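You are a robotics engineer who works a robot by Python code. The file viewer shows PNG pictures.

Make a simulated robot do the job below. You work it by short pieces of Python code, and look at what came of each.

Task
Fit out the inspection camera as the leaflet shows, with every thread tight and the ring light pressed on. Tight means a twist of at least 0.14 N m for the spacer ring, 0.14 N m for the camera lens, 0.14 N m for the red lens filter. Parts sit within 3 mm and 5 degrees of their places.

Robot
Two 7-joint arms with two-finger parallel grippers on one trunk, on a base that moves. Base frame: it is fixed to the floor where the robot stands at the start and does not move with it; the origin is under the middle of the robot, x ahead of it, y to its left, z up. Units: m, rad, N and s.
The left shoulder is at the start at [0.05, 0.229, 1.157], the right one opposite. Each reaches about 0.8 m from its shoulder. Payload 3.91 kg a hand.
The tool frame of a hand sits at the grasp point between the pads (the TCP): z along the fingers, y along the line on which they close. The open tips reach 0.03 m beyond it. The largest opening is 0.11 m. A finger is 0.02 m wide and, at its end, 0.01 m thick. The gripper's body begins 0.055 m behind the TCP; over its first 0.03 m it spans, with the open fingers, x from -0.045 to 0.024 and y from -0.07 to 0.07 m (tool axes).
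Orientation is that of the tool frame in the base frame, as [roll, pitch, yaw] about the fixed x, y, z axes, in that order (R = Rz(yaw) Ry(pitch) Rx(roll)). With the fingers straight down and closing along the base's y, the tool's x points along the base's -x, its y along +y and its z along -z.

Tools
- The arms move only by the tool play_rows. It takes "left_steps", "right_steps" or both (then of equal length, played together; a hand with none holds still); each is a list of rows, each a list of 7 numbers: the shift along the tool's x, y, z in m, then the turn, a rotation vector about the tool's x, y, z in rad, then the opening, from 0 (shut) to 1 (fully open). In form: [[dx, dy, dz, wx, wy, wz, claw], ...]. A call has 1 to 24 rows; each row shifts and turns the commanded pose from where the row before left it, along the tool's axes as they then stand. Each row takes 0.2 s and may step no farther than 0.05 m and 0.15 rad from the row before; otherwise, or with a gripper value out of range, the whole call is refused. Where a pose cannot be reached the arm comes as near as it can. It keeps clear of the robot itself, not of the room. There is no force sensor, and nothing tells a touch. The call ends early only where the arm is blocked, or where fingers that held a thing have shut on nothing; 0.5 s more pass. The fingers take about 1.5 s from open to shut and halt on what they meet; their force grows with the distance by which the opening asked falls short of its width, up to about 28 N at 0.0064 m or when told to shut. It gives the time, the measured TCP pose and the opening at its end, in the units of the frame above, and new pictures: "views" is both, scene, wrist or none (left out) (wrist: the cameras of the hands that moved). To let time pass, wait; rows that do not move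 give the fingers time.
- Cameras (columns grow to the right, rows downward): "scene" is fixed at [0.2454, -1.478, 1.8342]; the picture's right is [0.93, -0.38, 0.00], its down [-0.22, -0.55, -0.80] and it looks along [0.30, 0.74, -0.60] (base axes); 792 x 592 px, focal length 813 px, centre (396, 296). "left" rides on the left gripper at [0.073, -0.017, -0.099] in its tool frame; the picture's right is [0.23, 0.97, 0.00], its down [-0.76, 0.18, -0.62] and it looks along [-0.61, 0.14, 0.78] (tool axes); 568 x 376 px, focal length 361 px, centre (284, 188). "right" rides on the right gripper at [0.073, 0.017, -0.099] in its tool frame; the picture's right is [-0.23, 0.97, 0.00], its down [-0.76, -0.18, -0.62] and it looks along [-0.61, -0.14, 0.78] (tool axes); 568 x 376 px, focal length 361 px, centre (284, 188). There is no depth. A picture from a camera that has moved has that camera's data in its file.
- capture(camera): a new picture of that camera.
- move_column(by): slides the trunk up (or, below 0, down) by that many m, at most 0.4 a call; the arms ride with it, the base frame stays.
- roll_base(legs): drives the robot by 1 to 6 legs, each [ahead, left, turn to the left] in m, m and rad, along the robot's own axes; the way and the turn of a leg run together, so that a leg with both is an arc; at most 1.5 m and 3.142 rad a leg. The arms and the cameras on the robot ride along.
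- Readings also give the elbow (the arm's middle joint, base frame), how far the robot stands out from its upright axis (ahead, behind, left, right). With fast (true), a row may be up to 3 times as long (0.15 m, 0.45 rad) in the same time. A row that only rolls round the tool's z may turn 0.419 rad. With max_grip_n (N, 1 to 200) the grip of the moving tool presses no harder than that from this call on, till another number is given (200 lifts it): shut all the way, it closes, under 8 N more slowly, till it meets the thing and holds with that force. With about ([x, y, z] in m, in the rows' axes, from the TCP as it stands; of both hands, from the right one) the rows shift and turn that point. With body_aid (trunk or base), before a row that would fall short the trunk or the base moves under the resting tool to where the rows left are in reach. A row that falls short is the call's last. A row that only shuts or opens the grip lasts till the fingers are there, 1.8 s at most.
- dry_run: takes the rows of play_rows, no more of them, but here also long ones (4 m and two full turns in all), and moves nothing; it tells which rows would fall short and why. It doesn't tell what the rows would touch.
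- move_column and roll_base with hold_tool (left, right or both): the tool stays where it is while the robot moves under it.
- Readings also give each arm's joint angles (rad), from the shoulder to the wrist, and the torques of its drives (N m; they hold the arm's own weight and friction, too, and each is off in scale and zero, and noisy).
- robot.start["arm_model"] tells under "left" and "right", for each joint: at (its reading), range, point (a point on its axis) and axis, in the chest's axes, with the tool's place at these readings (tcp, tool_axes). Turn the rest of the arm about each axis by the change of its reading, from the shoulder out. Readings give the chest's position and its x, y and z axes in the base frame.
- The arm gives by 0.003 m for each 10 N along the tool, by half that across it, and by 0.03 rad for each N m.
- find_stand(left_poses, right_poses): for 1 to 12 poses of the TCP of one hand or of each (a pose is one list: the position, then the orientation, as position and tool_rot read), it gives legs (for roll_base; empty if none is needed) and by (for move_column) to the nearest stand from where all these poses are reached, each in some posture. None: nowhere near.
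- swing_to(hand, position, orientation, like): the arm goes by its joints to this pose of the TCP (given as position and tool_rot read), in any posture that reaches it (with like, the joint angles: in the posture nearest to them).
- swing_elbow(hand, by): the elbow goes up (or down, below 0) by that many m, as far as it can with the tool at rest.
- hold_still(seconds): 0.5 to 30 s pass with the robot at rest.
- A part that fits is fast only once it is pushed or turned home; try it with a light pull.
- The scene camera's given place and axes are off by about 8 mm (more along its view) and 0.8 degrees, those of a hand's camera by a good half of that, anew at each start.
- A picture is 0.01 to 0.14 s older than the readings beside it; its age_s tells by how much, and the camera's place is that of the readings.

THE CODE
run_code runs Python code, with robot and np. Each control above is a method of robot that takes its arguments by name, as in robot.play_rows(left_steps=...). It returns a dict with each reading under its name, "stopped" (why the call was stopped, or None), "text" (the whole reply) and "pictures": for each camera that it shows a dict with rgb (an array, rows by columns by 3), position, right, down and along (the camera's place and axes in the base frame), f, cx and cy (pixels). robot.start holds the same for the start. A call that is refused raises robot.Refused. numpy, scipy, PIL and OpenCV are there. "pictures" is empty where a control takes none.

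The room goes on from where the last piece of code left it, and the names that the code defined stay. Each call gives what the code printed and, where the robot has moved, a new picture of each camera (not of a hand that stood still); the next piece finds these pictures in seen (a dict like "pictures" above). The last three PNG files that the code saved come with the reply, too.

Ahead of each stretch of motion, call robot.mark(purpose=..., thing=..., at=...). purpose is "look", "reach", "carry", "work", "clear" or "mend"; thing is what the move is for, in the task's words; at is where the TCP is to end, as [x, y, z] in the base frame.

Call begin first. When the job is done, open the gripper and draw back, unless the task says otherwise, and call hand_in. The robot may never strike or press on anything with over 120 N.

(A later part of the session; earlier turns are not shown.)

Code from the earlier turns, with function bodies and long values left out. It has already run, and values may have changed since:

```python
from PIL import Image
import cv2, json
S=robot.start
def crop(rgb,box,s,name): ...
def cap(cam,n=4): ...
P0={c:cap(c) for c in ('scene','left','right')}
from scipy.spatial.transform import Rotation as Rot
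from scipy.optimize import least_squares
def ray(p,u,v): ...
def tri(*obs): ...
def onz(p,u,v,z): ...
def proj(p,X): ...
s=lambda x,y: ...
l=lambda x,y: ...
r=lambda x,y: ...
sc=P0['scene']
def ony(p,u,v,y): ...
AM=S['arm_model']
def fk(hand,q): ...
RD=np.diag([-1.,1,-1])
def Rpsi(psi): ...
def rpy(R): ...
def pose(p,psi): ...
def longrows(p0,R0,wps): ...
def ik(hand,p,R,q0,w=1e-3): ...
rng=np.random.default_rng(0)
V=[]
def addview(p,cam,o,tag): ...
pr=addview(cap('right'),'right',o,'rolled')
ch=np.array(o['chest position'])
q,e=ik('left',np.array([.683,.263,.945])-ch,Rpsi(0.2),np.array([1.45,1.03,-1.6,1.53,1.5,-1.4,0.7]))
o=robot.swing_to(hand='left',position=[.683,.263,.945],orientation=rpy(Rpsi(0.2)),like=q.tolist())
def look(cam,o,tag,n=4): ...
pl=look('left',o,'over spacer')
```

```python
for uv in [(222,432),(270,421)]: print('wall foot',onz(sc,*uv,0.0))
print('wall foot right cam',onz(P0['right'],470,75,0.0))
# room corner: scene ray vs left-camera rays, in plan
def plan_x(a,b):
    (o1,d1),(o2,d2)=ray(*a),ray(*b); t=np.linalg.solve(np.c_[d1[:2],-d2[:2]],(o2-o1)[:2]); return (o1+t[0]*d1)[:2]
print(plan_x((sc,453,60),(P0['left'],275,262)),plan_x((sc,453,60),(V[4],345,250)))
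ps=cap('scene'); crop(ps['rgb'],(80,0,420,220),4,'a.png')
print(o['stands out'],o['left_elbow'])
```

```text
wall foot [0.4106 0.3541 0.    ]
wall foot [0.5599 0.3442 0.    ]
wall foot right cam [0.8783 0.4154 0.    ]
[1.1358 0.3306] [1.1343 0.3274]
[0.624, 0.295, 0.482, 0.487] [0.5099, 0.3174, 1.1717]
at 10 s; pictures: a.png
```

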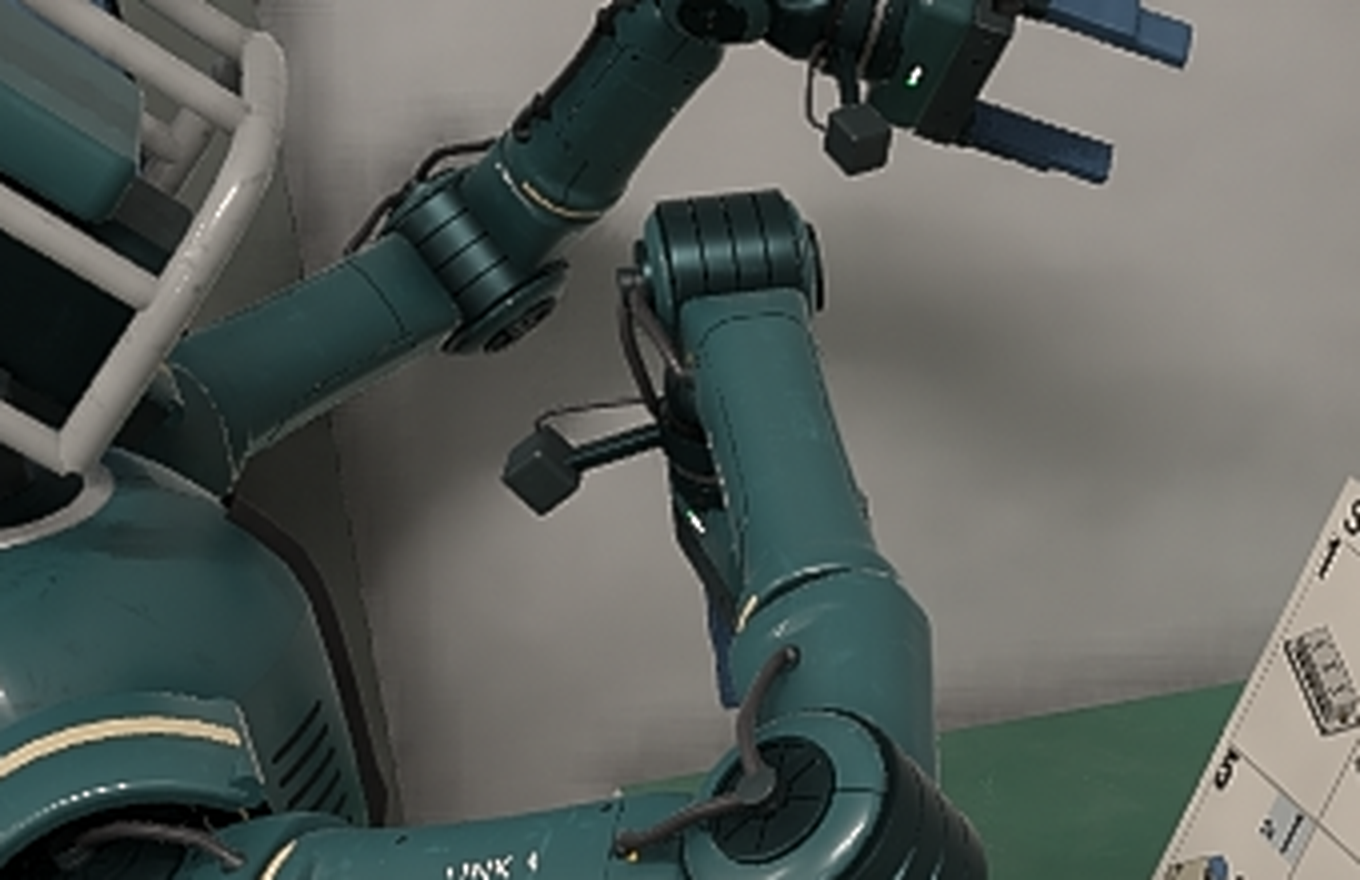

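```python
V.pop()
print('door frame foot',onz(sc,201,449,0),onz(sc,222,443,0))
def elbow_out(chxy,w):
    sh=np.array([chxy[0]+.05,chxy[1]+.229,1.157]);d=np.array(w)-sh;L=np.linalg.norm(d);u=d/L
    a=(L*L+.3106**2-.3006**2)/(2*L);rr=np.sqrt(.3106**2-a*a);n=np.array([0,1,0])-u*u[1];n/=np.linalg.norm(n)
    return round(L,3),(sh+a*u+rr*n).round(3)
for w in [(.683,.263,1.135),(.683,.263,1.045),(.68,.2,1.17),(.68,.14,1.17),(.625,.06,1.13),(.711,.04,1.15),(.673,-.115,1.15)]: print(w,elbow_out((.155,-.23),w))
robot.mark(purpose='mend',thing='left elbow, away from the wall',at=[0.745,-0.06,1.303])
o=robot.roll_base(legs=[[-0.05,-0.138,0.0]])
print(o['text'])
pr=look('right',o,'rolled2')
```

```text
door frame foot [0.3367 0.3085 0.    ] [0.4007 0.3088 0.    ]
(0.683, 0.263, 1.135) (np.float64(0.547), array([0.383, 0.253, 1.149]))
(0.683, 0.263, 1.045) (np.float64(0.557), array([0.391, 0.244, 1.113]))
(0.68, 0.2, 1.17) (np.float64(0.516), array([0.384, 0.253, 1.162]))
(0.68, 0.14, 1.17) (np.float64(0.496), array([0.398, 0.243, 1.162]))
(0.625, 0.06, 1.13) (np.float64(0.425), array([0.391, 0.248, 1.145]))
(0.711, 0.04, 1.15) (np.float64(0.508), array([0.45 , 0.19 , 1.154]))
(0.673, -0.115, 1.15) (np.float64(0.482), array([0.49 , 0.123, 1.153]))
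time_s: 12.0
left_position: [0.743, -0.0626, 1.3039]
left_tool_rot: [-2.061, 0.662, -2.14]
left_grip_width: 0.1097
left_joint angles: [1.583, 0.661, -0.841, 1.733, 0.904, -1.375, 1.48]
left_joint torques: [10.27, 0.31, 5.21, 0.14, -0.58, 0.59, 0.1]
left_elbow: [0.4589, 0.1743, 1.1739]
right_position: [0.4781, -0.3756, 1.1683]
right_tool_rot: [3.141, 0.001, 3.139]
right_grip_width: 0.11
right_joint angles: [1.943, 0.724, -1.271, 2.058, -1.044, 1.895, -1.676]
right_joint torques: [8.97, -0.96, 5.2, -2.58, 0.05, 0.02, 0.12]
right_elbow: [0.4297, -0.6532, 1.2475]
trunk travel left (down, up): [-0.377, 0.126]
robot x, y, heading: [0.1589, -0.2308, -0.004]
stands out: [0.624, 0.295, 0.482, 0.486]
chest position: [0.1552, -0.2314, 1.1578]
chest axes: [[1.0, -0.0034, 0.0001], [0.0034, 1.0, 0.0002], [-0.0001, -0.0002, 1.0]]
at 12 s; pictures: scene, right, left
```

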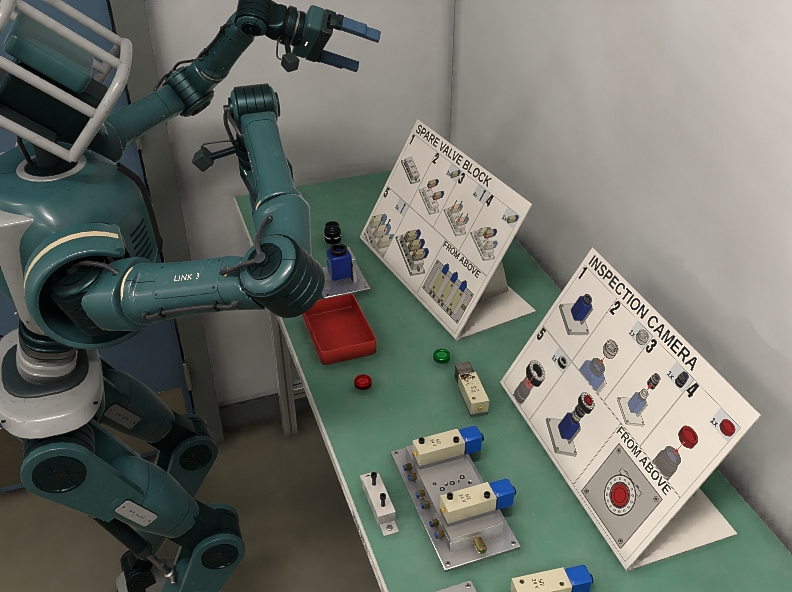

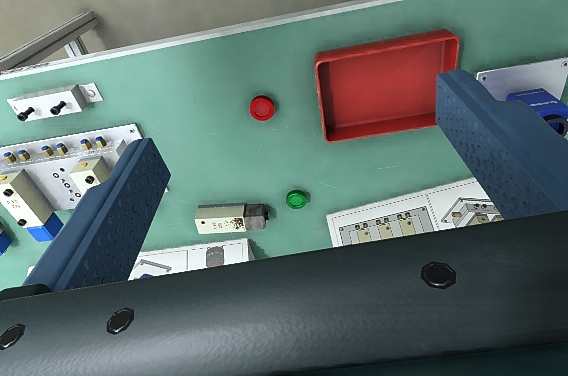

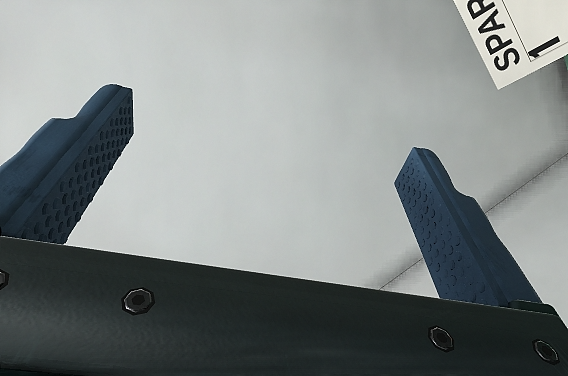

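```python
pl=look('left',o,'rolled2')
for i,p in enumerate(V): print(i,p['cam'],p['tag'])
NOM={}
for c,sg in (('left',-1),('right',1)):
    rt=np.array([-sg*.2265,.974,0]);al=np.array([-.6065,-sg*.141,.7825]);rt/=np.linalg.norm(rt);al-=rt*(al@rt);al/=np.linalg.norm(al)
    NOM[c]=(np.array([.0725,sg*.0169,-.099]),np.c_[rt,np.cross(al,rt),al])
def camR(p):
    U,_,W=np.linalg.svd(np.c_[p['right'],p['down'],p['along']]);return U@W
def corr(pos,R,d): return pos+R@d[:3],R@Rot.from_rotvec(d[3:6]).as_matrix()
def pj(pos,R,X,f=360.9,c=(284,188)):
    Y=(np.asarray(X)-pos)@R; return Y[...,:2]/Y[...,2:]*f+np.array(c)
sx=lambda x,y:(0,260+x/5,170+y/5); lx=lambda x,y:(1,x/4.5,y/4.5); rx=lambda x,y:(2,290+x/6,130+y/6); r3=lambda x,y:(3,x/2.5,y/2.5)
OB={'nl':[sx(279,501),lx(298,14),rx(538,392),r3(1115,128)],'fl':[lx(318,274),rx(547,620)],'nr':[sx(337,624),rx(178,443),r3(914,164),(5,483,78)],'fr':[sx(528,582),rx(212,661),r3(921,316)],
'ring':[sx(170,343),lx(721,88),rx(1060,293)],'lens':[sx(360,277),lx(637,370),r3(1371,255)],'spacer':[sx(163,115),lx(1314,404)],'mount':[sx(393,392),lx(8,178),r3(1056,300)],
'red':[sx(515,1048),r3(364,245),(5,262,108)],'green':[sx(908,920),r3(502,482),(5,296,200)],'cbl':[sx(500,337),lx(637,480)],'cbr':[sx(985,850),r3(589,522),(5,327,214)],'ctl':[(0,418,120),(4,171,190),(6,499,89)]}
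FT={'left':np.array([(330,222),(334,334),(1036,368),(986,458)])/2.5,'right':np.array([(379,346),(427,438),(1092,187),(1092,305)])/2.5}
names=list(OB);cams=['scene','left','right']
def res(x,pr_=False):
    D={c:x[6*i:6*i+6] for i,c in enumerate(cams)};hw,tz=x[18:20];X=x[20:].reshape(-1,3);r_=[]
    for n,Xn in zip(names,X):
        for vi,u,v in OB[n]:
            p=V[vi];e=pj(*corr(p['position'],camR(p),D[p['cam']]),Xn,p['f'],(p['cx'],p['cy']))-(u,v);r_+=list(e/0.8)
            if pr_: print(n,vi,e.round(1),end='; ')
    for c in FT:
        e=pj(*corr(*NOM[c],D[c]),np.array([(hw,-.055,tz),(-hw,-.055,tz),(hw,.055,tz),(-hw,.055,tz)]))-FT[c];r_+=list(e.ravel()/.7)
        if pr_: print(c,e.ravel())
    for c in cams: r_+=list(D[c][:3]/(.008 if c=='scene' else .004))+list(D[c][3:]/(.012 if c=='scene' else .007))
    r_+=[(hw-.01)/.003,(tz-.03)/.002]
    return np.array(r_)
x0=np.r_[np.zeros(18),.01,.03,np.concatenate([tri(*[(V[i],u,v) for i,u,v in OB[n]])[0] for n in names])]
R1=least_squares(res,x0,x_scale=.001);res(R1.x,True)
D={c:R1.x[6*i:6*i+6] for i,c in enumerate(cams)};print(D,R1.x[18:20]);PT=dict(zip(names,R1.x[20:].reshape(-1,3)));print(PT)
def cv(p):
    pos,R=corr(p['position'],camR(p),D[p['cam']]);q=dict(p);q.update(position=pos,right=R[:,0],down=R[:,1],along=R[:,2]);return q
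sc=cv(V[0]);print(onz(sc,201,449,0),onz(sc,222,443,0),onz(sc,222,432,0),onz(sc,270,421,0),plan_x((sc,453,60),(cv(V[4]),345,250)))
crop(V[0]['rgb'],(150,370,320,480),6,'a.png')
```

```text
0 scene start
1 left start
2 right start
3 right rolled
4 left rolled
5 right rolled2
6 left rolled2
nl 0 [-0.2 -0.1]; nl 1 [ 0.4 -0.1]; nl 2 [-0.6  0.5]; nl 3 [ 0.1 -0.1]; fl 1 [ 0.1 -0.1]; fl 2 [-0.1  0.2]; nr 0 [ 0.2 -0.2]; nr 2 [-0.3 -0.1]; nr 3 [0.2 0.2]; nr 5 [-0.  -0.4]; fr 0 [ 0.1 -0.1]; fr 2 [-0.3 -0.1]; fr 3 [0.2 0. ]; ring 0 [0.  0.2]; ring 1 [-0.3  0.2]; ring 2 [ 0.3 -0.2]; lens 0 [0.2 0.2]; lens 1 [-0.1 -0.1]; lens 3 [ 0.2 -0. ]; spacer 0 [-0.  0.]; spacer 1 [-0.  0.]; mount 0 [0.2 0.2]; mount 1 [-0.3  0.4]; mount 3 [ 0.2 -0.5]; red 0 [-0.4  0.3]; red 3 [ 0.1 -0.3]; red 5 [0.  0.6]; green 0 [-0.1  0.3]; green 3 [-0.2  0. ]; green 5 [0.3 0.2]; cbl 0 [ 0.3 -0.2]; cbl 1 [ 0.  -0.3]; cbr 0 [-0.2 -0.3]; cbr 3 [ 0.8 -0.7]; cbr 5 [-1.   0.7]; ctl 0 [-0.2 -0.3]; ctl 4 [0.1 0.1]; ctl 6 [-0.  -0.2]; left [ 0.1735 -0.2271 -0.0732 -0.1764 -0.3391  0.1957  0.277   0.2336]
right [-0.3512 -0.2105  0.499   0.2428  0.5004  0.2907 -0.7174 -0.2674]
{'scene': array([-0.0042,  0.0014, -0.0003,  0.0049,  0.007 ,  0.0052]), 'left': array([ 0.0029, -0.0024,  0.0024, -0.0017,  0.0025,  0.0008]), 'right': array([-0.0029,  0.0018,  0.0047,  0.0012, -0.0018,  0.0061])} [0.0095 0.0283]
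{'nl': array([ 0.6394, -0.0663,  0.8293]), 'fl': array([ 0.7208, -0.0695,  0.833 ]), 'nr': array([ 0.6351, -0.16  ,  0.8279]), 'fr': array([ 0.7182, -0.1647,  0.8293]), 'ring': array([0.63  , 0.0616, 0.8368]), 'lens': array([0.7168, 0.043 , 0.8624]), 'spacer': array([0.6884, 0.2669, 0.8372]), 'mount': array([ 0.6787, -0.1159,  0.905 ]), 'red': array([ 0.6083, -0.4371,  0.8308]), 'green': array([ 0.7713, -0.4278,  0.8311]), 'cbl': array([0.7793, 0.0307, 0.8231]), 'cbr': array([ 0.8234, -0.3883,  0.8201]), 'ctl': array([0.9274, 0.0463, 1.0829])}
[0.3519 0.3236 0.    ] [ 0.4161  0.3235 -0.    ] [ 0.4265  0.369  -0.    ] [0.5765 0.358  0.    ] [1.157  0.3431]
at 12 s; pictures: a.png
```

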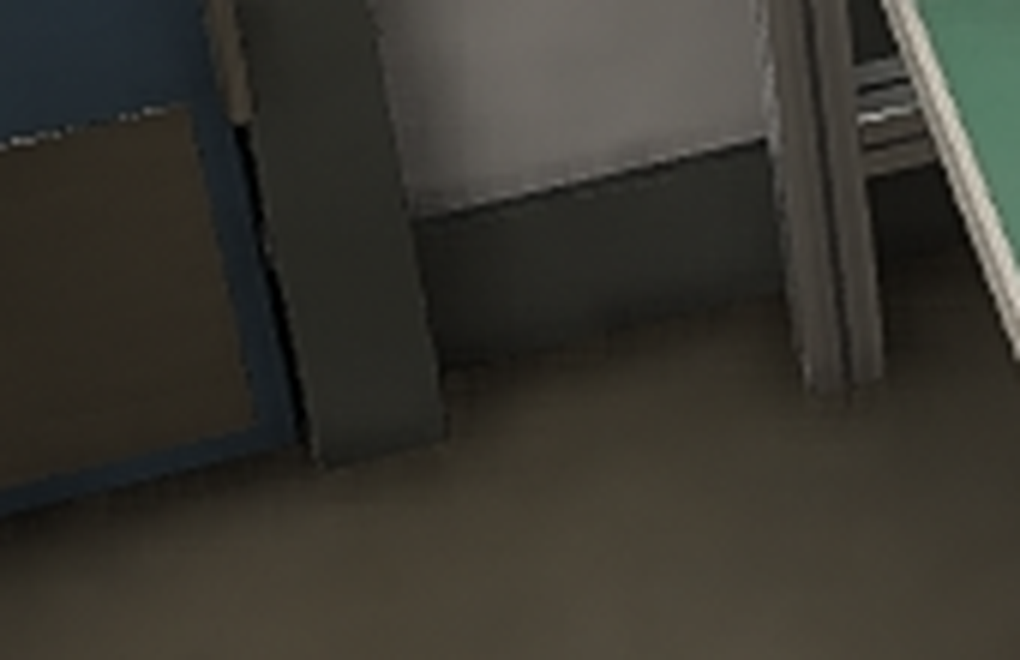

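```python
def meas(o,h): return np.array(o[h+'_position']),Rot.from_euler('xyz',o[h+'_tool_rot']).as_matrix()
def meas2(o,h):
    # mean of the TCP reading and the arm model
    p,R=meas(o,h);C=np.array(o['chest axes']).T;a,B,_=fk(h,o[h+'_joint angles'])
    U,_,W=np.linalg.svd(R+C@B);return (p+C@a+o['chest position'])/2,U@W
CMD={h:meas2(o,h) for h in('left','right')};GR={'left':1.,'right':1.}
def ease(n):
    t=np.arange(1,n+1)/n; return 0.35*t+0.65*(3*t*t-2*t**3)
def torows(h,poses,gs):
    p,R=CMD[h];rows=[]
    for (q,Q),g in zip(poses,gs):
        rows.append([*map(float,R.T@(q-p)),*map(float,Rot.from_matrix(R.T@Q).as_rotvec()),float(g)]);p,R=q,Q
    return rows
def path(h,p1,R1=None,via=(),dpsi=None,vs=.04,ws=.135,n=None,frm=None):
    from math import comb
    p0,R0=frm or CMD[h];C=np.array([p0,*via,p1],float);k=len(C)-1
    tt=np.linspace(0,1,200);B=sum(comb(k,i)*(tt**i*(1-tt)**(k-i))[:,None]*C[i] for i in range(k+1));L=np.r_[0,np.cumsum(np.linalg.norm(np.diff(B,axis=0),axis=1))]+1e-9*tt
    if dpsi is None: w=Rot.from_matrix((R0 if R1 is None else R1)@R0.T).as_rotvec();dp=0
    else: dp=dpsi;w=np.zeros(3) if R1 is None else Rot.from_matrix(R1@(Rot.from_euler('z',dp).as_matrix()@R0).T).as_rotvec()
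    n=n or int(max(2,np.ceil(1.33*L[-1]/vs),np.ceil(1.33*(np.linalg.norm(w)+abs(dp))/ws)))
    return [(np.array([np.interp(s_*L[-1],L,B[:,j]) for j in range(3)]),Rot.from_rotvec(w*s_).as_matrix()@Rot.from_euler('z',dp*s_).as_matrix()@R0) for s_ in ease(n)]
LOG=[]
def psi_of(R): return float(np.arctan2(-R[1,0],-R[0,0]))
def play(h,poses,g=None,dry=False,quiet=False,**kw):
    global o
    gs=g if isinstance(g,(list,np.ndarray)) else [GR[h] if g is None else g]*len(poses)
    rows=torows(h,poses,gs)
    if dry: t=robot.dry_run(**{h+'_steps':rows})['text'];print(len(rows),t);return t
    o=robot.play_rows(**{h+'_steps':rows},**kw)
    CMD[h]=poses[-1];GR[h]=float(gs[-1]);m=meas2(o,h)
    LOG.append((h,CMD[h],m,{k:v for k,v in o.items() if k not in('pictures','text')}))
    if not quiet: print('t',o['time_s'],'p',m[0],'err mm',((m[0]-CMD[h][0])*1e3).round(1),'rot',Rot.from_matrix(m[1]@CMD[h][1].T).as_rotvec().round(3),'w',o[h+'_grip_width'],'\n  q',o[h+'_joint angles'],'tq',o[h+'_joint torques'],'\n  elbow',o[h+'_elbow'],'out',o['stands out'],'chest',o['chest position'])
    if o['stopped']: print('STOPPED',o['stopped']);CMD[h]=m
    return o
ps_=path('left',(.68,.16,1.03),Rpsi(0.0),via=[(.70,.05,1.2)])
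t=play('left',ps_,g=.6,dry=True)
```

```text
13 every row is in reach
at 12 s; pictures: scene
```

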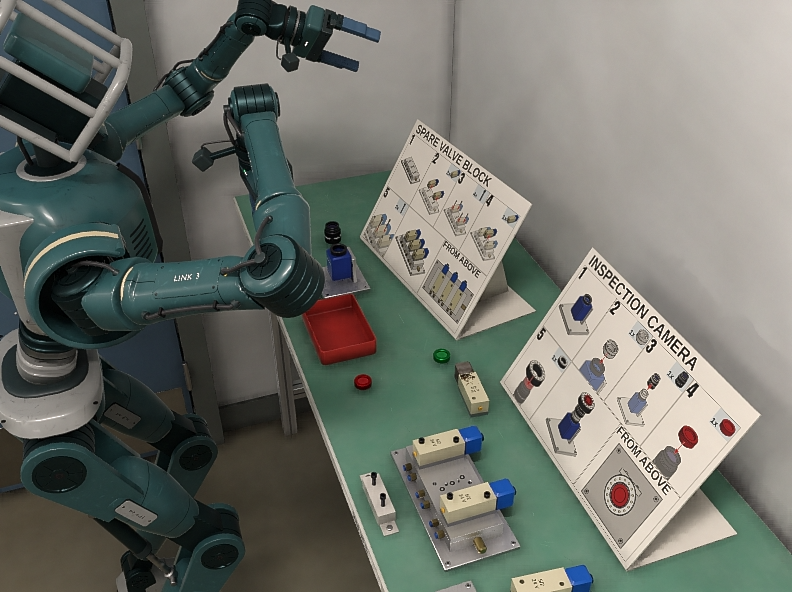

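```python
robot.mark(purpose='reach',thing='spacer ring',at=[0.688,0.267,0.86])
ps_=path('left',(.69,.14,1.03),Rpsi(0.0),via=[(.71,.04,1.19)])
play('left',ps_,g=list(np.linspace(1,.55,len(ps_))))
pl=look('left',o,'way1');crop(pl['rgb'],(0,0,568,376),2.5,'a.png')
```

```text
t 15.1 p [0.689  0.1404 1.0308] err mm [-1.   0.4  0.8] rot [-0.005 -0.     0.002] w 0.0602 
  q [1.395, 0.887, -1.065, 1.312, 1.363, -1.892, 0.368] tq [11.33, 1.23, 4.96, 0.7, -0.04, -0.13, 0.08] 
  elbow [0.4153, 0.2279, 1.1286] out [0.577, 0.295, 0.526, 0.485] chest [0.1556, -0.2316, 1.156]
at 15 s; pictures: scene, left, a.png
```

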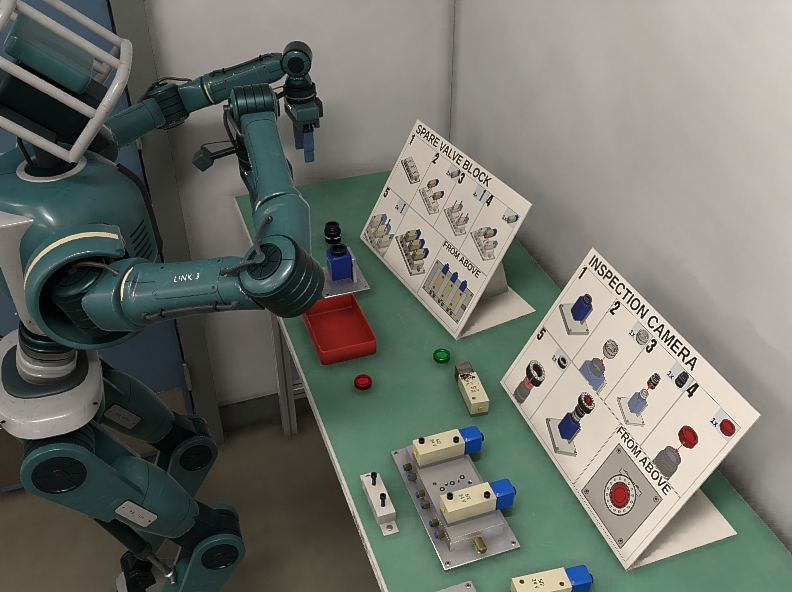

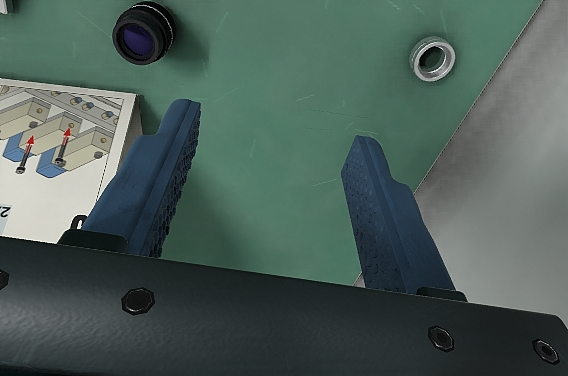

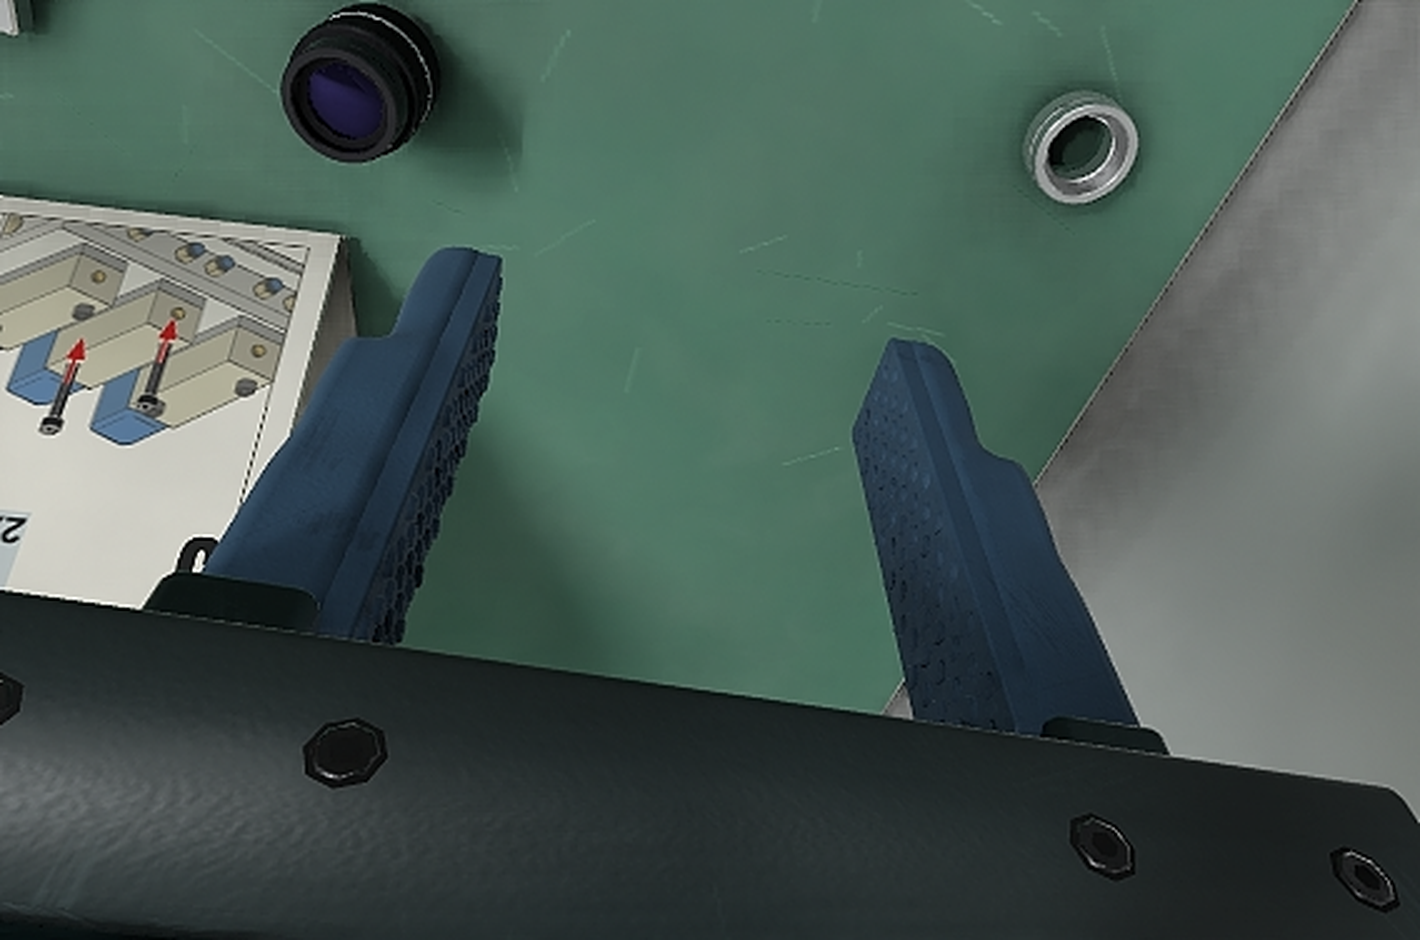

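```python
print(onz(cv(pl),1086/2.5,153/2.5,.837),onz(cv(pl),338/2.5,105/2.5,.8624))
ps_=path('left',(.688,.266,.89),via=[(.715,.25,.98)],dpsi=1.35)
if 'every row' in play('left',ps_,dry=True):
    play('left',ps_,g=.5)
    pl=look('left',o,'over spacer');crop(pl['rgb'],(180,30,420,210),6,'a.png')
```

```text
[0.6859 0.2659 0.837 ] [0.7155 0.0415 0.8624]
14 every row is in reach
t 18.2 p [0.6876 0.2667 0.8903] err mm [-0.4  0.7  0.3] rot [ 0.002  0.004 -0.001] w 0.055 
  q [1.131, 0.944, -1.021, 0.981, 1.257, -1.583, 1.318] tq [10.01, 6.71, 4.45, 2.2, 0.06, 0.05, 0.01] 
  elbow [0.3854, 0.2401, 1.0823] out [0.591, 0.295, 0.547, 0.486] chest [0.1562, -0.2308, 1.1575]
at 18 s; pictures: scene, left, a.png
```

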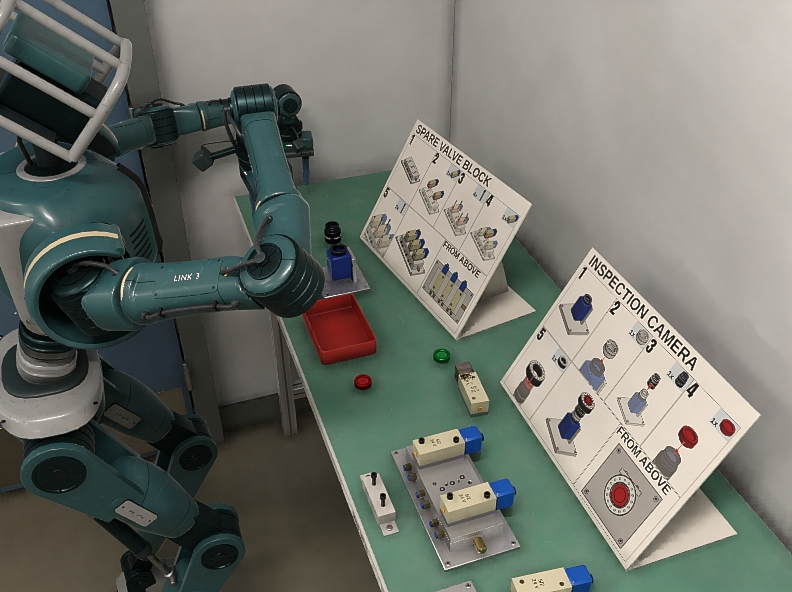

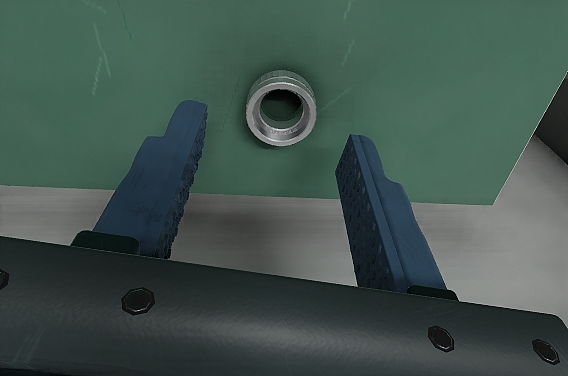

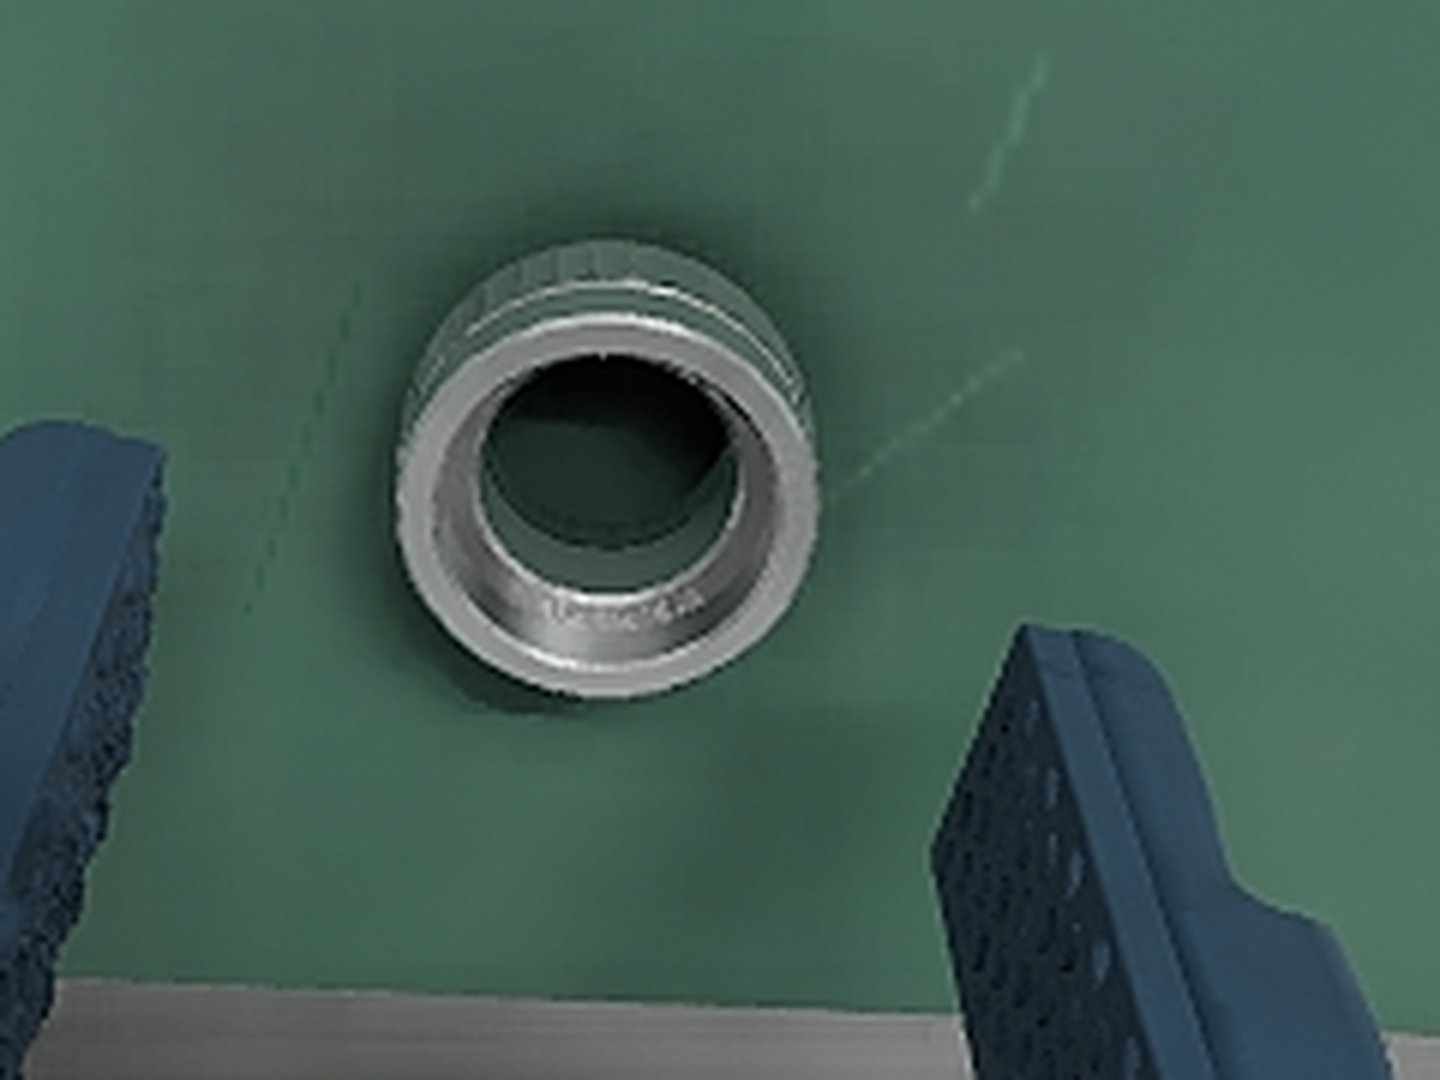

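```python
from scipy.ndimage import map_coordinates, gaussian_filter1d
from PIL import ImageDraw
def toolpose(p):
    c=p['cam'];Rc=camR(p)@NOM[c][1].T;pc=p['position']-Rc@NOM[c][0]
    if 'o' in p: a,B=meas2(p['o'],c);w=2
    else: a,B=p['tp'],p['tR'];w=1
    U,_,W=np.linalg.svd(Rc+w*B);return (pc+w*a)/(1+w),U@W
def cv(p,Dd=None,dv=None):
    Dd=Dd or D;c=p['cam'];q=dict(p)
    if c=='scene': pos,R=corr(p['position'],camR(p),Dd[c])
    else:
        if 'T' not in p: p['T']=toolpose(p)
        tp,tR=corr(*p['T'],p.get('dv',np.zeros(6)) if dv is None else dv);a,B=corr(*NOM[c],Dd[c]);pos,R=tp+tR@a,tR@B;q['TT']=(tp,tR)
    q.update(position=pos,right=R[:,0],down=R[:,1],along=R[:,2]);return q
def tv(p):  # view in the tool frame, flipped so that z is up: (x,y,z)=(-tx,ty,-tz)
    a,B=corr(*NOM[p['cam']],D[p['cam']]);q=dict(p);R=RD@B;q.update(position=RD@a,right=R[:,0],down=R[:,1],along=R[:,2]);return q
def onzs(p,uv,z):
    uv=np.asarray(uv,float);d=p['along']+np.outer((uv[:,0]-p['cx'])/p['f'],p['right'])+np.outer((uv[:,1]-p['cy'])/p['f'],p['down']);return p['position']+d*((z-p['position'][2])/d[:,2])[:,None]
def samp(p,uv): return np.stack([map_coordinates(p['rgb'][...,k].astype(float),[uv[...,1]-.5,uv[...,0]-.5],order=3,mode='nearest') for k in range(3)],-1)
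def rect(p,c,h,n=700):
    g=(np.arange(n)+.5)/n*2*h-h;X=np.stack(np.broadcast_arrays(c[0]+g[None,:],c[1]-g[:,None],c[2]),-1);return samp(p,proj(p,X)).clip(0,255).astype(np.uint8)
def circ(p,c,r,w,wt=(1,1,1),arc=(0,360),n=72,tol=None,it=2):
    # wt: colour weights of a step going outward (None: any)
    c=np.array(c,float);arcs=arc if isinstance(arc,list) else [arc]
    th=np.radians(np.concatenate([np.linspace(*a,n//len(arcs),endpoint=False) for a in arcs]))
    for k in range(it):
        rs=np.linspace(r-w,r+w,61);X=c+np.stack([np.outer(np.cos(th),rs),np.outer(np.sin(th),rs),np.zeros((len(th),61))],-1);uv=proj(p,X);I=np.gradient(gaussian_filter1d(samp(p,uv),1.5,axis=1,mode='nearest'),axis=1)
        G=np.linalg.norm(I,axis=2) if wt is None else I@np.array(wt,float);j=G.argmax(1);i=np.arange(len(th));E=X[i,j];U=uv[i,j]
        ok=(j>2)&(j<58)&(U[:,0]>1)&(U[:,1]>1)&(U[:,0]<2*p['cx']-1)&(U[:,1]<2*p['cy']-1);px=np.linalg.norm(c-p['position'])/p['f']
        f=lambda x:np.hypot(E[:,0]-x[0],E[:,1]-x[1])-x[2]
        x=least_squares(lambda x:f(x)[ok],[c[0],c[1],r],loss='cauchy',f_scale=.3*px,x_scale=1e-3,gtol=1e-14).x;ok&=abs(f(x))<.7*px;c[:2]=x[:2];r=x[2];w=min(w,2.0*px)
    print('circle',c,'r %.2f'%(r*1e3),'n',ok.sum(),'rms px %.2f'%(f(x)[ok].std()/px));return U[ok],c,r
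def show(p,box,s,name,pts=(),circles=(),gam=1):
    im=Image.fromarray((255*(p['rgb']/255.)**gam).astype(np.uint8)).crop(box);im=im.resize((int(im.width*s),int(im.height*s)),Image.BICUBIC);d=ImageDraw.Draw(im)
    for U in pts:
        for u,v in (np.array(U)-box[:2])*s: d.ellipse([u-1.5,v-1.5,u+1.5,v+1.5],fill='red')
    for c,r in circles:
        th=np.linspace(0,6.283,60)
        for u,v in (proj(p,np.array(c)+r*np.c_[np.cos(th),np.sin(th),0*th])-box[:2])*s: d.ellipse([u-1,v-1,u+1,v+1],fill='yellow')
    if name: im.save(name)
    return im
def hcat(ims,name):
    ims=[Image.fromarray(i) if isinstance(i,np.ndarray) else i for i in ims];W=Image.new('RGB',(sum(i.width for i in ims),max(i.height for i in ims)));x=0
    for i in ims: W.paste(i,(x,0));x+=i.width
    W.save(name)
CO={'spacer':[],'lens':[]}
c8=onz(cv(V[8]),180+608/6,30+503/6,.837);ims=[]
for vi,c in ((8,c8),(7,(.6859,.2659,.837)),(1,(.6884,.2669,.837))):
    U,c,r_=circ(cv(V[vi]),c,.016,.002,wt=(-1,0,-1));CO['spacer'].append((vi,U));m=U.mean(0).astype(int);h=int(np.ptp(U[:,0])*.8)
    ims.append(show(V[vi],(m[0]-h,m[1]-h,m[0]+h,m[1]+h),250/h,None,[U]))
hcat(ims,'a.png')
def hp(a):
    g=a.astype(float).mean(2);g=(g-cv2.GaussianBlur(g,(0,0),8))*6+128;return np.repeat(g.clip(0,255).astype(np.uint8)[...,None],3,2)
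hcat([hp(rect(cv(V[i]),(.69,.25,.82),.12,600)) for i in (8,7,1)],'b.png')
```

```text
circle [0.6854 0.2685 0.837 ] r 16.00 n 69 rms px 0.18
circle [0.6868 0.2665 0.837 ] r 15.93 n 72 rms px 0.16
circle [0.6885 0.2663 0.837 ] r 15.78 n 71 rms px 0.21
at 18 s; pictures: a.png, b.png
```

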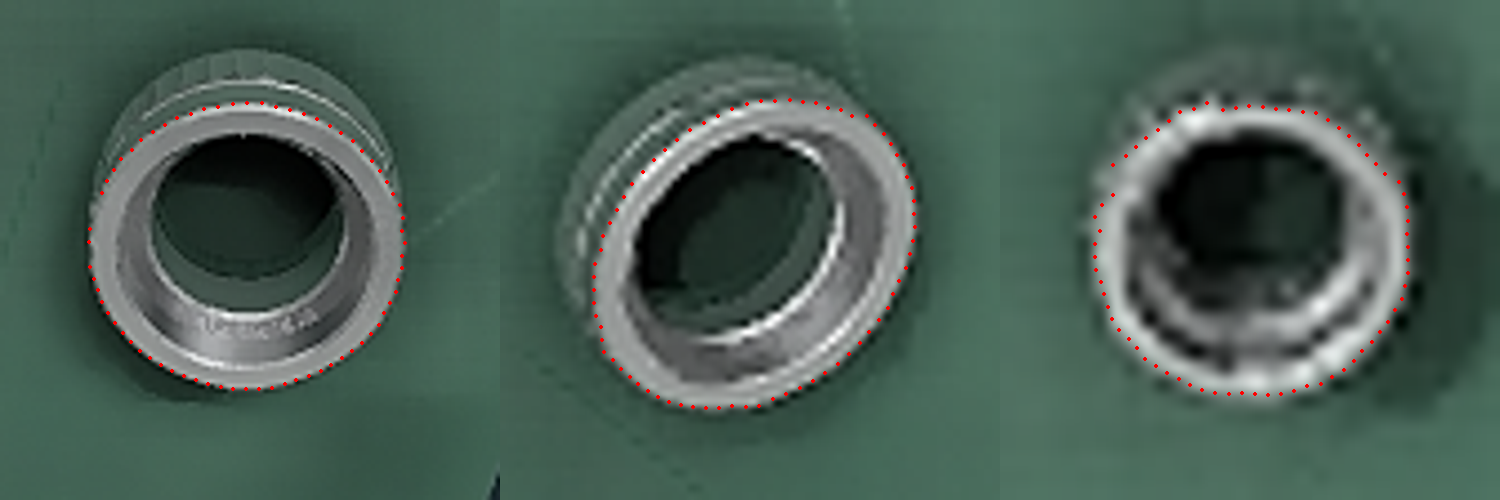

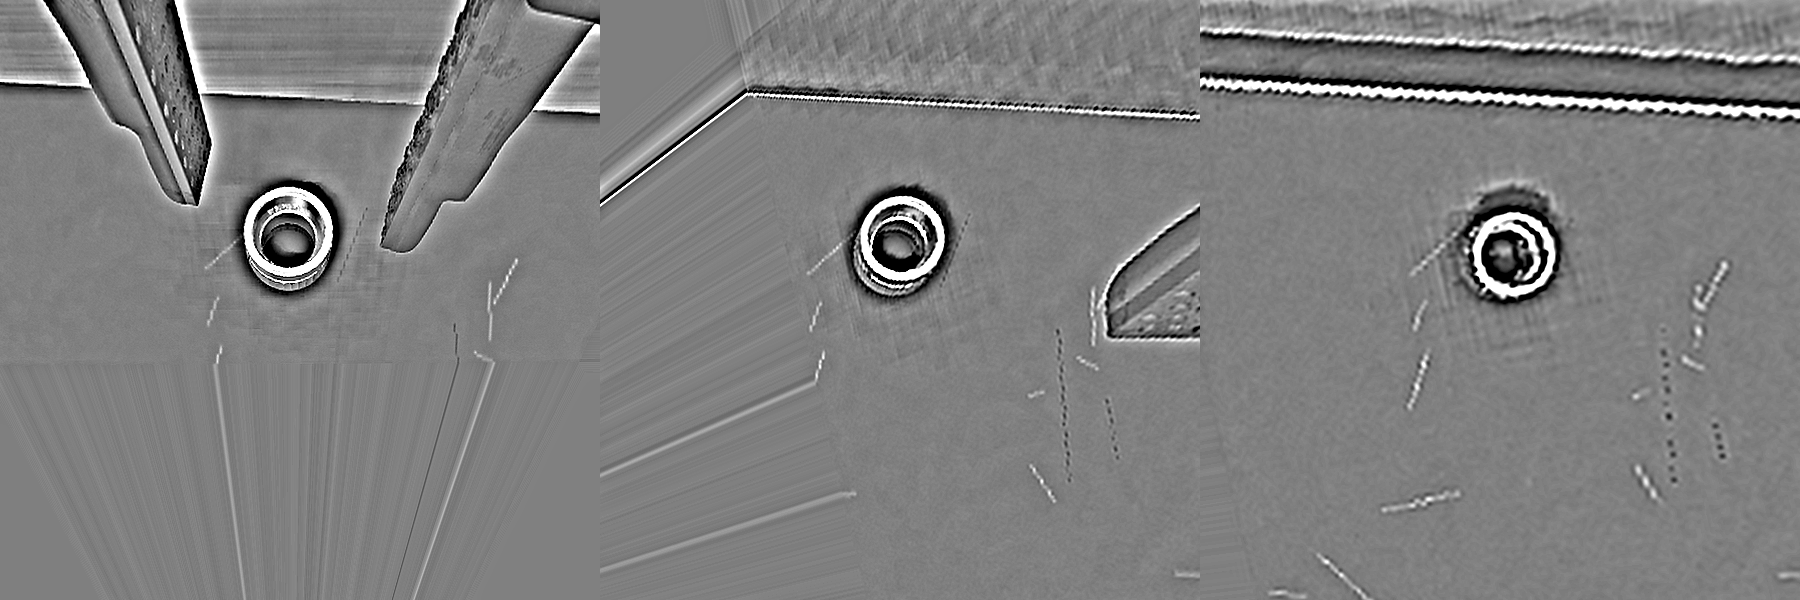

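```python
def fromrect(vi,c,h,n,x,y):
    X=np.array([c[0]-h+x/n*2*h,c[1]+h-y/n*2*h,c[2]]);return (vi,*proj(cv(V[vi]),X))
T_={8:dict(A=(204,270),B=(218,297),C=(208,326),D=(221,346),E=(517,258),F=(491,340),G=(474,352)),7:dict(A=(807,275),B=(821,302),C=(810,332),D=(824,351),F=(1094,345),G=(1077,357),H=(1032,466),I=(1055,502)),1:dict(A=(1411,275),B=(1425,301),C=(1415,331),D=(1428,351),E=(1727,262),H=(1637,466),I=(1661,502))}
for vi in T_:
    for k,(x,y) in T_[vi].items(): OB.setdefault('T'+k,[]).append(fromrect(vi,(.69,.25,.82),.12,600,x%600,y))
OB['cbl'].append((7,344/2.5,236/2.5))
FTL=[(c,.11,k,uv) for c in FT for k,uv in enumerate(FT[c])]+[('left',.0602,0,(502/2.5,257/2.5)),('left',.0602,2,(891/2.5,338/2.5)),('left',.0602,3,(853/2.5,432/2.5)),('left',.055,0,(180+165/6,30+447/6)),('left',.055,2,(180+1023/6,30+624/6)),('left',.055,3,(180+930/6,30+850/6))]
CI={'spacer':np.array([.686,.267,.837,.016])}
ZT=.82
def BA(verbose=False):
    global D,ZT,TIP,COV
    names=[n for n in OB if n not in CI];cn=[n for n in CI];vs=[i for i,p in enumerate(V) if p['cam']!='scene' and (any(ob[0]==i for n in OB for ob in OB[n]) or any(ob[0]==i for n in CO for ob in CO[n]))]
    for n in names:
        if n not in PT: PT[n]=tri(*[(cv(V[i]),u,v) for i,u,v in OB[n]])[0]
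    x0=np.r_[np.concatenate([D[c] for c in cams]),.0095,.0285,ZT,np.concatenate([V[i].get('dv',np.zeros(6)) for i in vs]),np.concatenate([PT[n] for n in names]),np.concatenate([CI[n] for n in cn])]
    def un(x):
        k=21+6*len(vs);k2=k+3*len(names)
        return {c:x[6*i:6*i+6] for i,c in enumerate(cams)},x[18:21],dict(zip(vs,x[21:k].reshape(-1,6))),dict(zip(names,x[k:k2].reshape(-1,3))),dict(zip(cn,x[k2:].reshape(-1,4)))
    def f(x,pr_=False):
        Dd,(hw,tz,zt),dv,X,C=un(x);W={i:cv(V[i],Dd,dv.get(i)) for i in vs+[0]};r_=[]
        for n in OB:
            Xn=C[n][:3] if n in C else X[n]
            for vi,u,v in OB[n]:
                e=proj(W[vi],Xn)-(u,v);r_.append(e/.5)
                if pr_ and abs(e).max()>.9: print(n,vi,e.round(1),end='; ')
            if n[0]=='T': r_.append([(Xn[2]-zt)/1e-4])
        for n in cn:
            for vi,U in CO[n]:
                E=onzs(W[vi],U,C[n][2]);e=(np.hypot(*(E-C[n][:3])[:,:2].T)-C[n][3])/np.linalg.norm(C[n][:3]-W[vi]['position'])*W[vi]['f'];r_.append(e/.1/np.sqrt(len(e)))
                if pr_ and verbose: print(n,vi,'%.2f %.2f'%(e.mean(),e.std()),end='; ')
        for c,w,k,uv in FTL:
            e=pj(*corr(*NOM[c],Dd[c]),np.array([hw*(1,-1)[k%2],w/2*(-1,1)[k//2],tz]))-uv;r_.append(e/.6)
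        for c in cams: r_+=[Dd[c][:3]/(.008 if c=='scene' else .004),Dd[c][3:]/(.012 if c=='scene' else .007)]
        for i in vs: r_+=[dv[i][:3]/.0004,dv[i][3:]/.0008]
        r_.append([(hw-.01)/.003,(tz-.03)/.002]);return np.concatenate(r_)
    x=x0
    for it in range(4):
        r0=f(x);J=np.stack([(f(x+1e-6*e)-r0)/1e-6 for e in np.eye(len(x))],1) if it<2 else J
        w=1/np.sqrt(np.maximum(1,abs(r0)/2));x=x-np.linalg.lstsq(J*w[:,None],r0*w,rcond=None)[0]
    sd=un(np.sqrt(np.diag(np.linalg.inv(J.T@J))));f(x,True)
    D,(hw,TIP,ZT),dv,X,C=un(x);PT.update(X);CI.update(C)
    for i in vs: V[i]['dv']=dv[i]
    print('\nD',{c:(D[c]*1e3).round(1) for c in D},'sd left',(sd[0]['left']*1e3).round(1),'right',(sd[0]['right']*1e3).round(1));print('hw,tip,zt %.4f %.4f %.4f'%(hw,TIP,ZT),sd[1])
    for n in cn: print(n,C[n],(sd[4][n]*1e3).round(2))
    if verbose: print({i:(dv[i]*1e3).round(1) for i in vs})
BA(True);print({k:v for k,v in PT.items() if k[0]!='T'})
```

```text
spacer 8 0.01 0.18; spacer 7 0.04 0.17; spacer 1 -0.09 0.22; 
D {'scene': array([-1.7,  3. , -2.9,  5.2,  4.4,  6.3]), 'left': array([ 2.1, -1.6,  2.8,  3.5,  6.9,  3.3]), 'right': array([-3.1,  2.7,  4.7,  6.4, -0.4,  4.6])} sd left [0.3 0.6 0.6 1.5 1.6 1.4] right [0.4 0.6 0.7 2.1 2.2 1.6]
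hw,tip,zt 0.0094 0.0281 0.8197 [0.0001 0.0008 0.0012]
spacer [0.6856 0.2676 0.8377 0.0159] [0.36 0.56 1.16 0.08]
{1: array([-0.1, -0.1, -0.1,  0.2, -0. ,  0.1]), 2: array([-0. ,  0. , -0.1, -0.1, -0.1,  0. ]), 3: array([ 0.1,  0. ,  0.1,  0. ,  0.2, -0.1]), 4: array([ 0., -0.,  0.,  0.,  0.,  0.]), 5: array([ 0. ,  0. ,  0. ,  0.1,  0. , -0.1]), 6: array([-0.,  0., -0., -0., -0.,  0.]), 7: array([ 0.1,  0.6, -0.1, -0.4,  0.1, -0.3]), 8: array([ 0.4, -0.3,  0.1,  0.1,  0.1, -0. ])}
{'nl': array([ 0.6369, -0.0654,  0.8286]), 'fl': array([ 0.7185, -0.0687,  0.8313]), 'nr': array([ 0.633 , -0.1591,  0.8269]), 'fr': array([ 0.7162, -0.1635,  0.8279]), 'ring': array([0.6274, 0.0622, 0.836 ]), 'lens': array([0.7139, 0.0441, 0.862 ]), 'spacer': array([0.6884, 0.2669, 0.8372]), 'mount': array([ 0.6767, -0.1148,  0.904 ]), 'red': array([ 0.6071, -0.4369,  0.8293]), 'green': array([ 0.7704, -0.427 ,  0.8292]), 'cbl': array([0.7762, 0.0314, 0.8221]), 'cbr': array([ 0.8225, -0.3872,  0.818 ]), 'ctl': array([0.9263, 0.0462, 1.0821])}
at 18 s; pictures: none, as the robot has not moved
```

```python
e=cv(V[8])['TT'][0]-CMD['left'][0];print(e)
tgt=np.array([.6856,.2676,.8552])-np.array([-.0005,.0005,.0003])
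ps_=path('left',tgt,n=4)
play('left',ps_,g=[.47,.44,.41,.39])
pl=look('left',o,'at spacer')
U,c,r_=circ(cv(pl),CI['spacer'][:3],.0159,.002,wt=(-1,0,-1));CO['spacer'].append((len(V)-1,U))
c0=RD@cv(pl)['TT'][1].T@(c-cv(pl)['TT'][0]);print('in tool',c0)
show(pl,(170,50,400,230),5,'a.png',[U]);BA()
```

```text
[-0.0001 -0.0003  0.0003]
t 19.5 p [0.6861 0.2681 0.8548] err mm [-0.   1.  -0.1] rot [ 0.001  0.004 -0.   ] w 0.0421 
  q [1.07, 0.922, -1.019, 0.942, 1.25, -1.511, 1.302] tq [10.53, 7.11, 4.53, 1.7, 0.05, -0.03, 0.03] 
  elbow [0.3893, 0.2347, 1.0701] out [0.589, 0.295, 0.548, 0.486] chest [0.1561, -0.2308, 1.1575]
circle [0.6857 0.269  0.8377] r 15.83 n 58 rms px 0.21
in tool [ 0.0014  0.0004 -0.0173]

D {'scene': array([-1.3,  3.6, -2.8,  5.4,  4.1,  6.5]), 'left': array([ 1.9, -1.8,  2.9,  2.9,  8.2,  3.7]), 'right': array([-3.2,  2.6,  4.9,  6.8,  0.4,  4.8])} sd left [0.3 0.6 0.6 1.4 1.5 1.4] right [0.4 0.6 0.7 2.  2.2 1.6]
hw,tip,zt 0.0094 0.0283 0.8194 [0.0001 0.0008 0.0011]
spacer [0.6857 0.2682 0.8375 0.0159] [0.27 0.49 1.06 0.08]
at 20 s; pictures: scene, left, a.png
```

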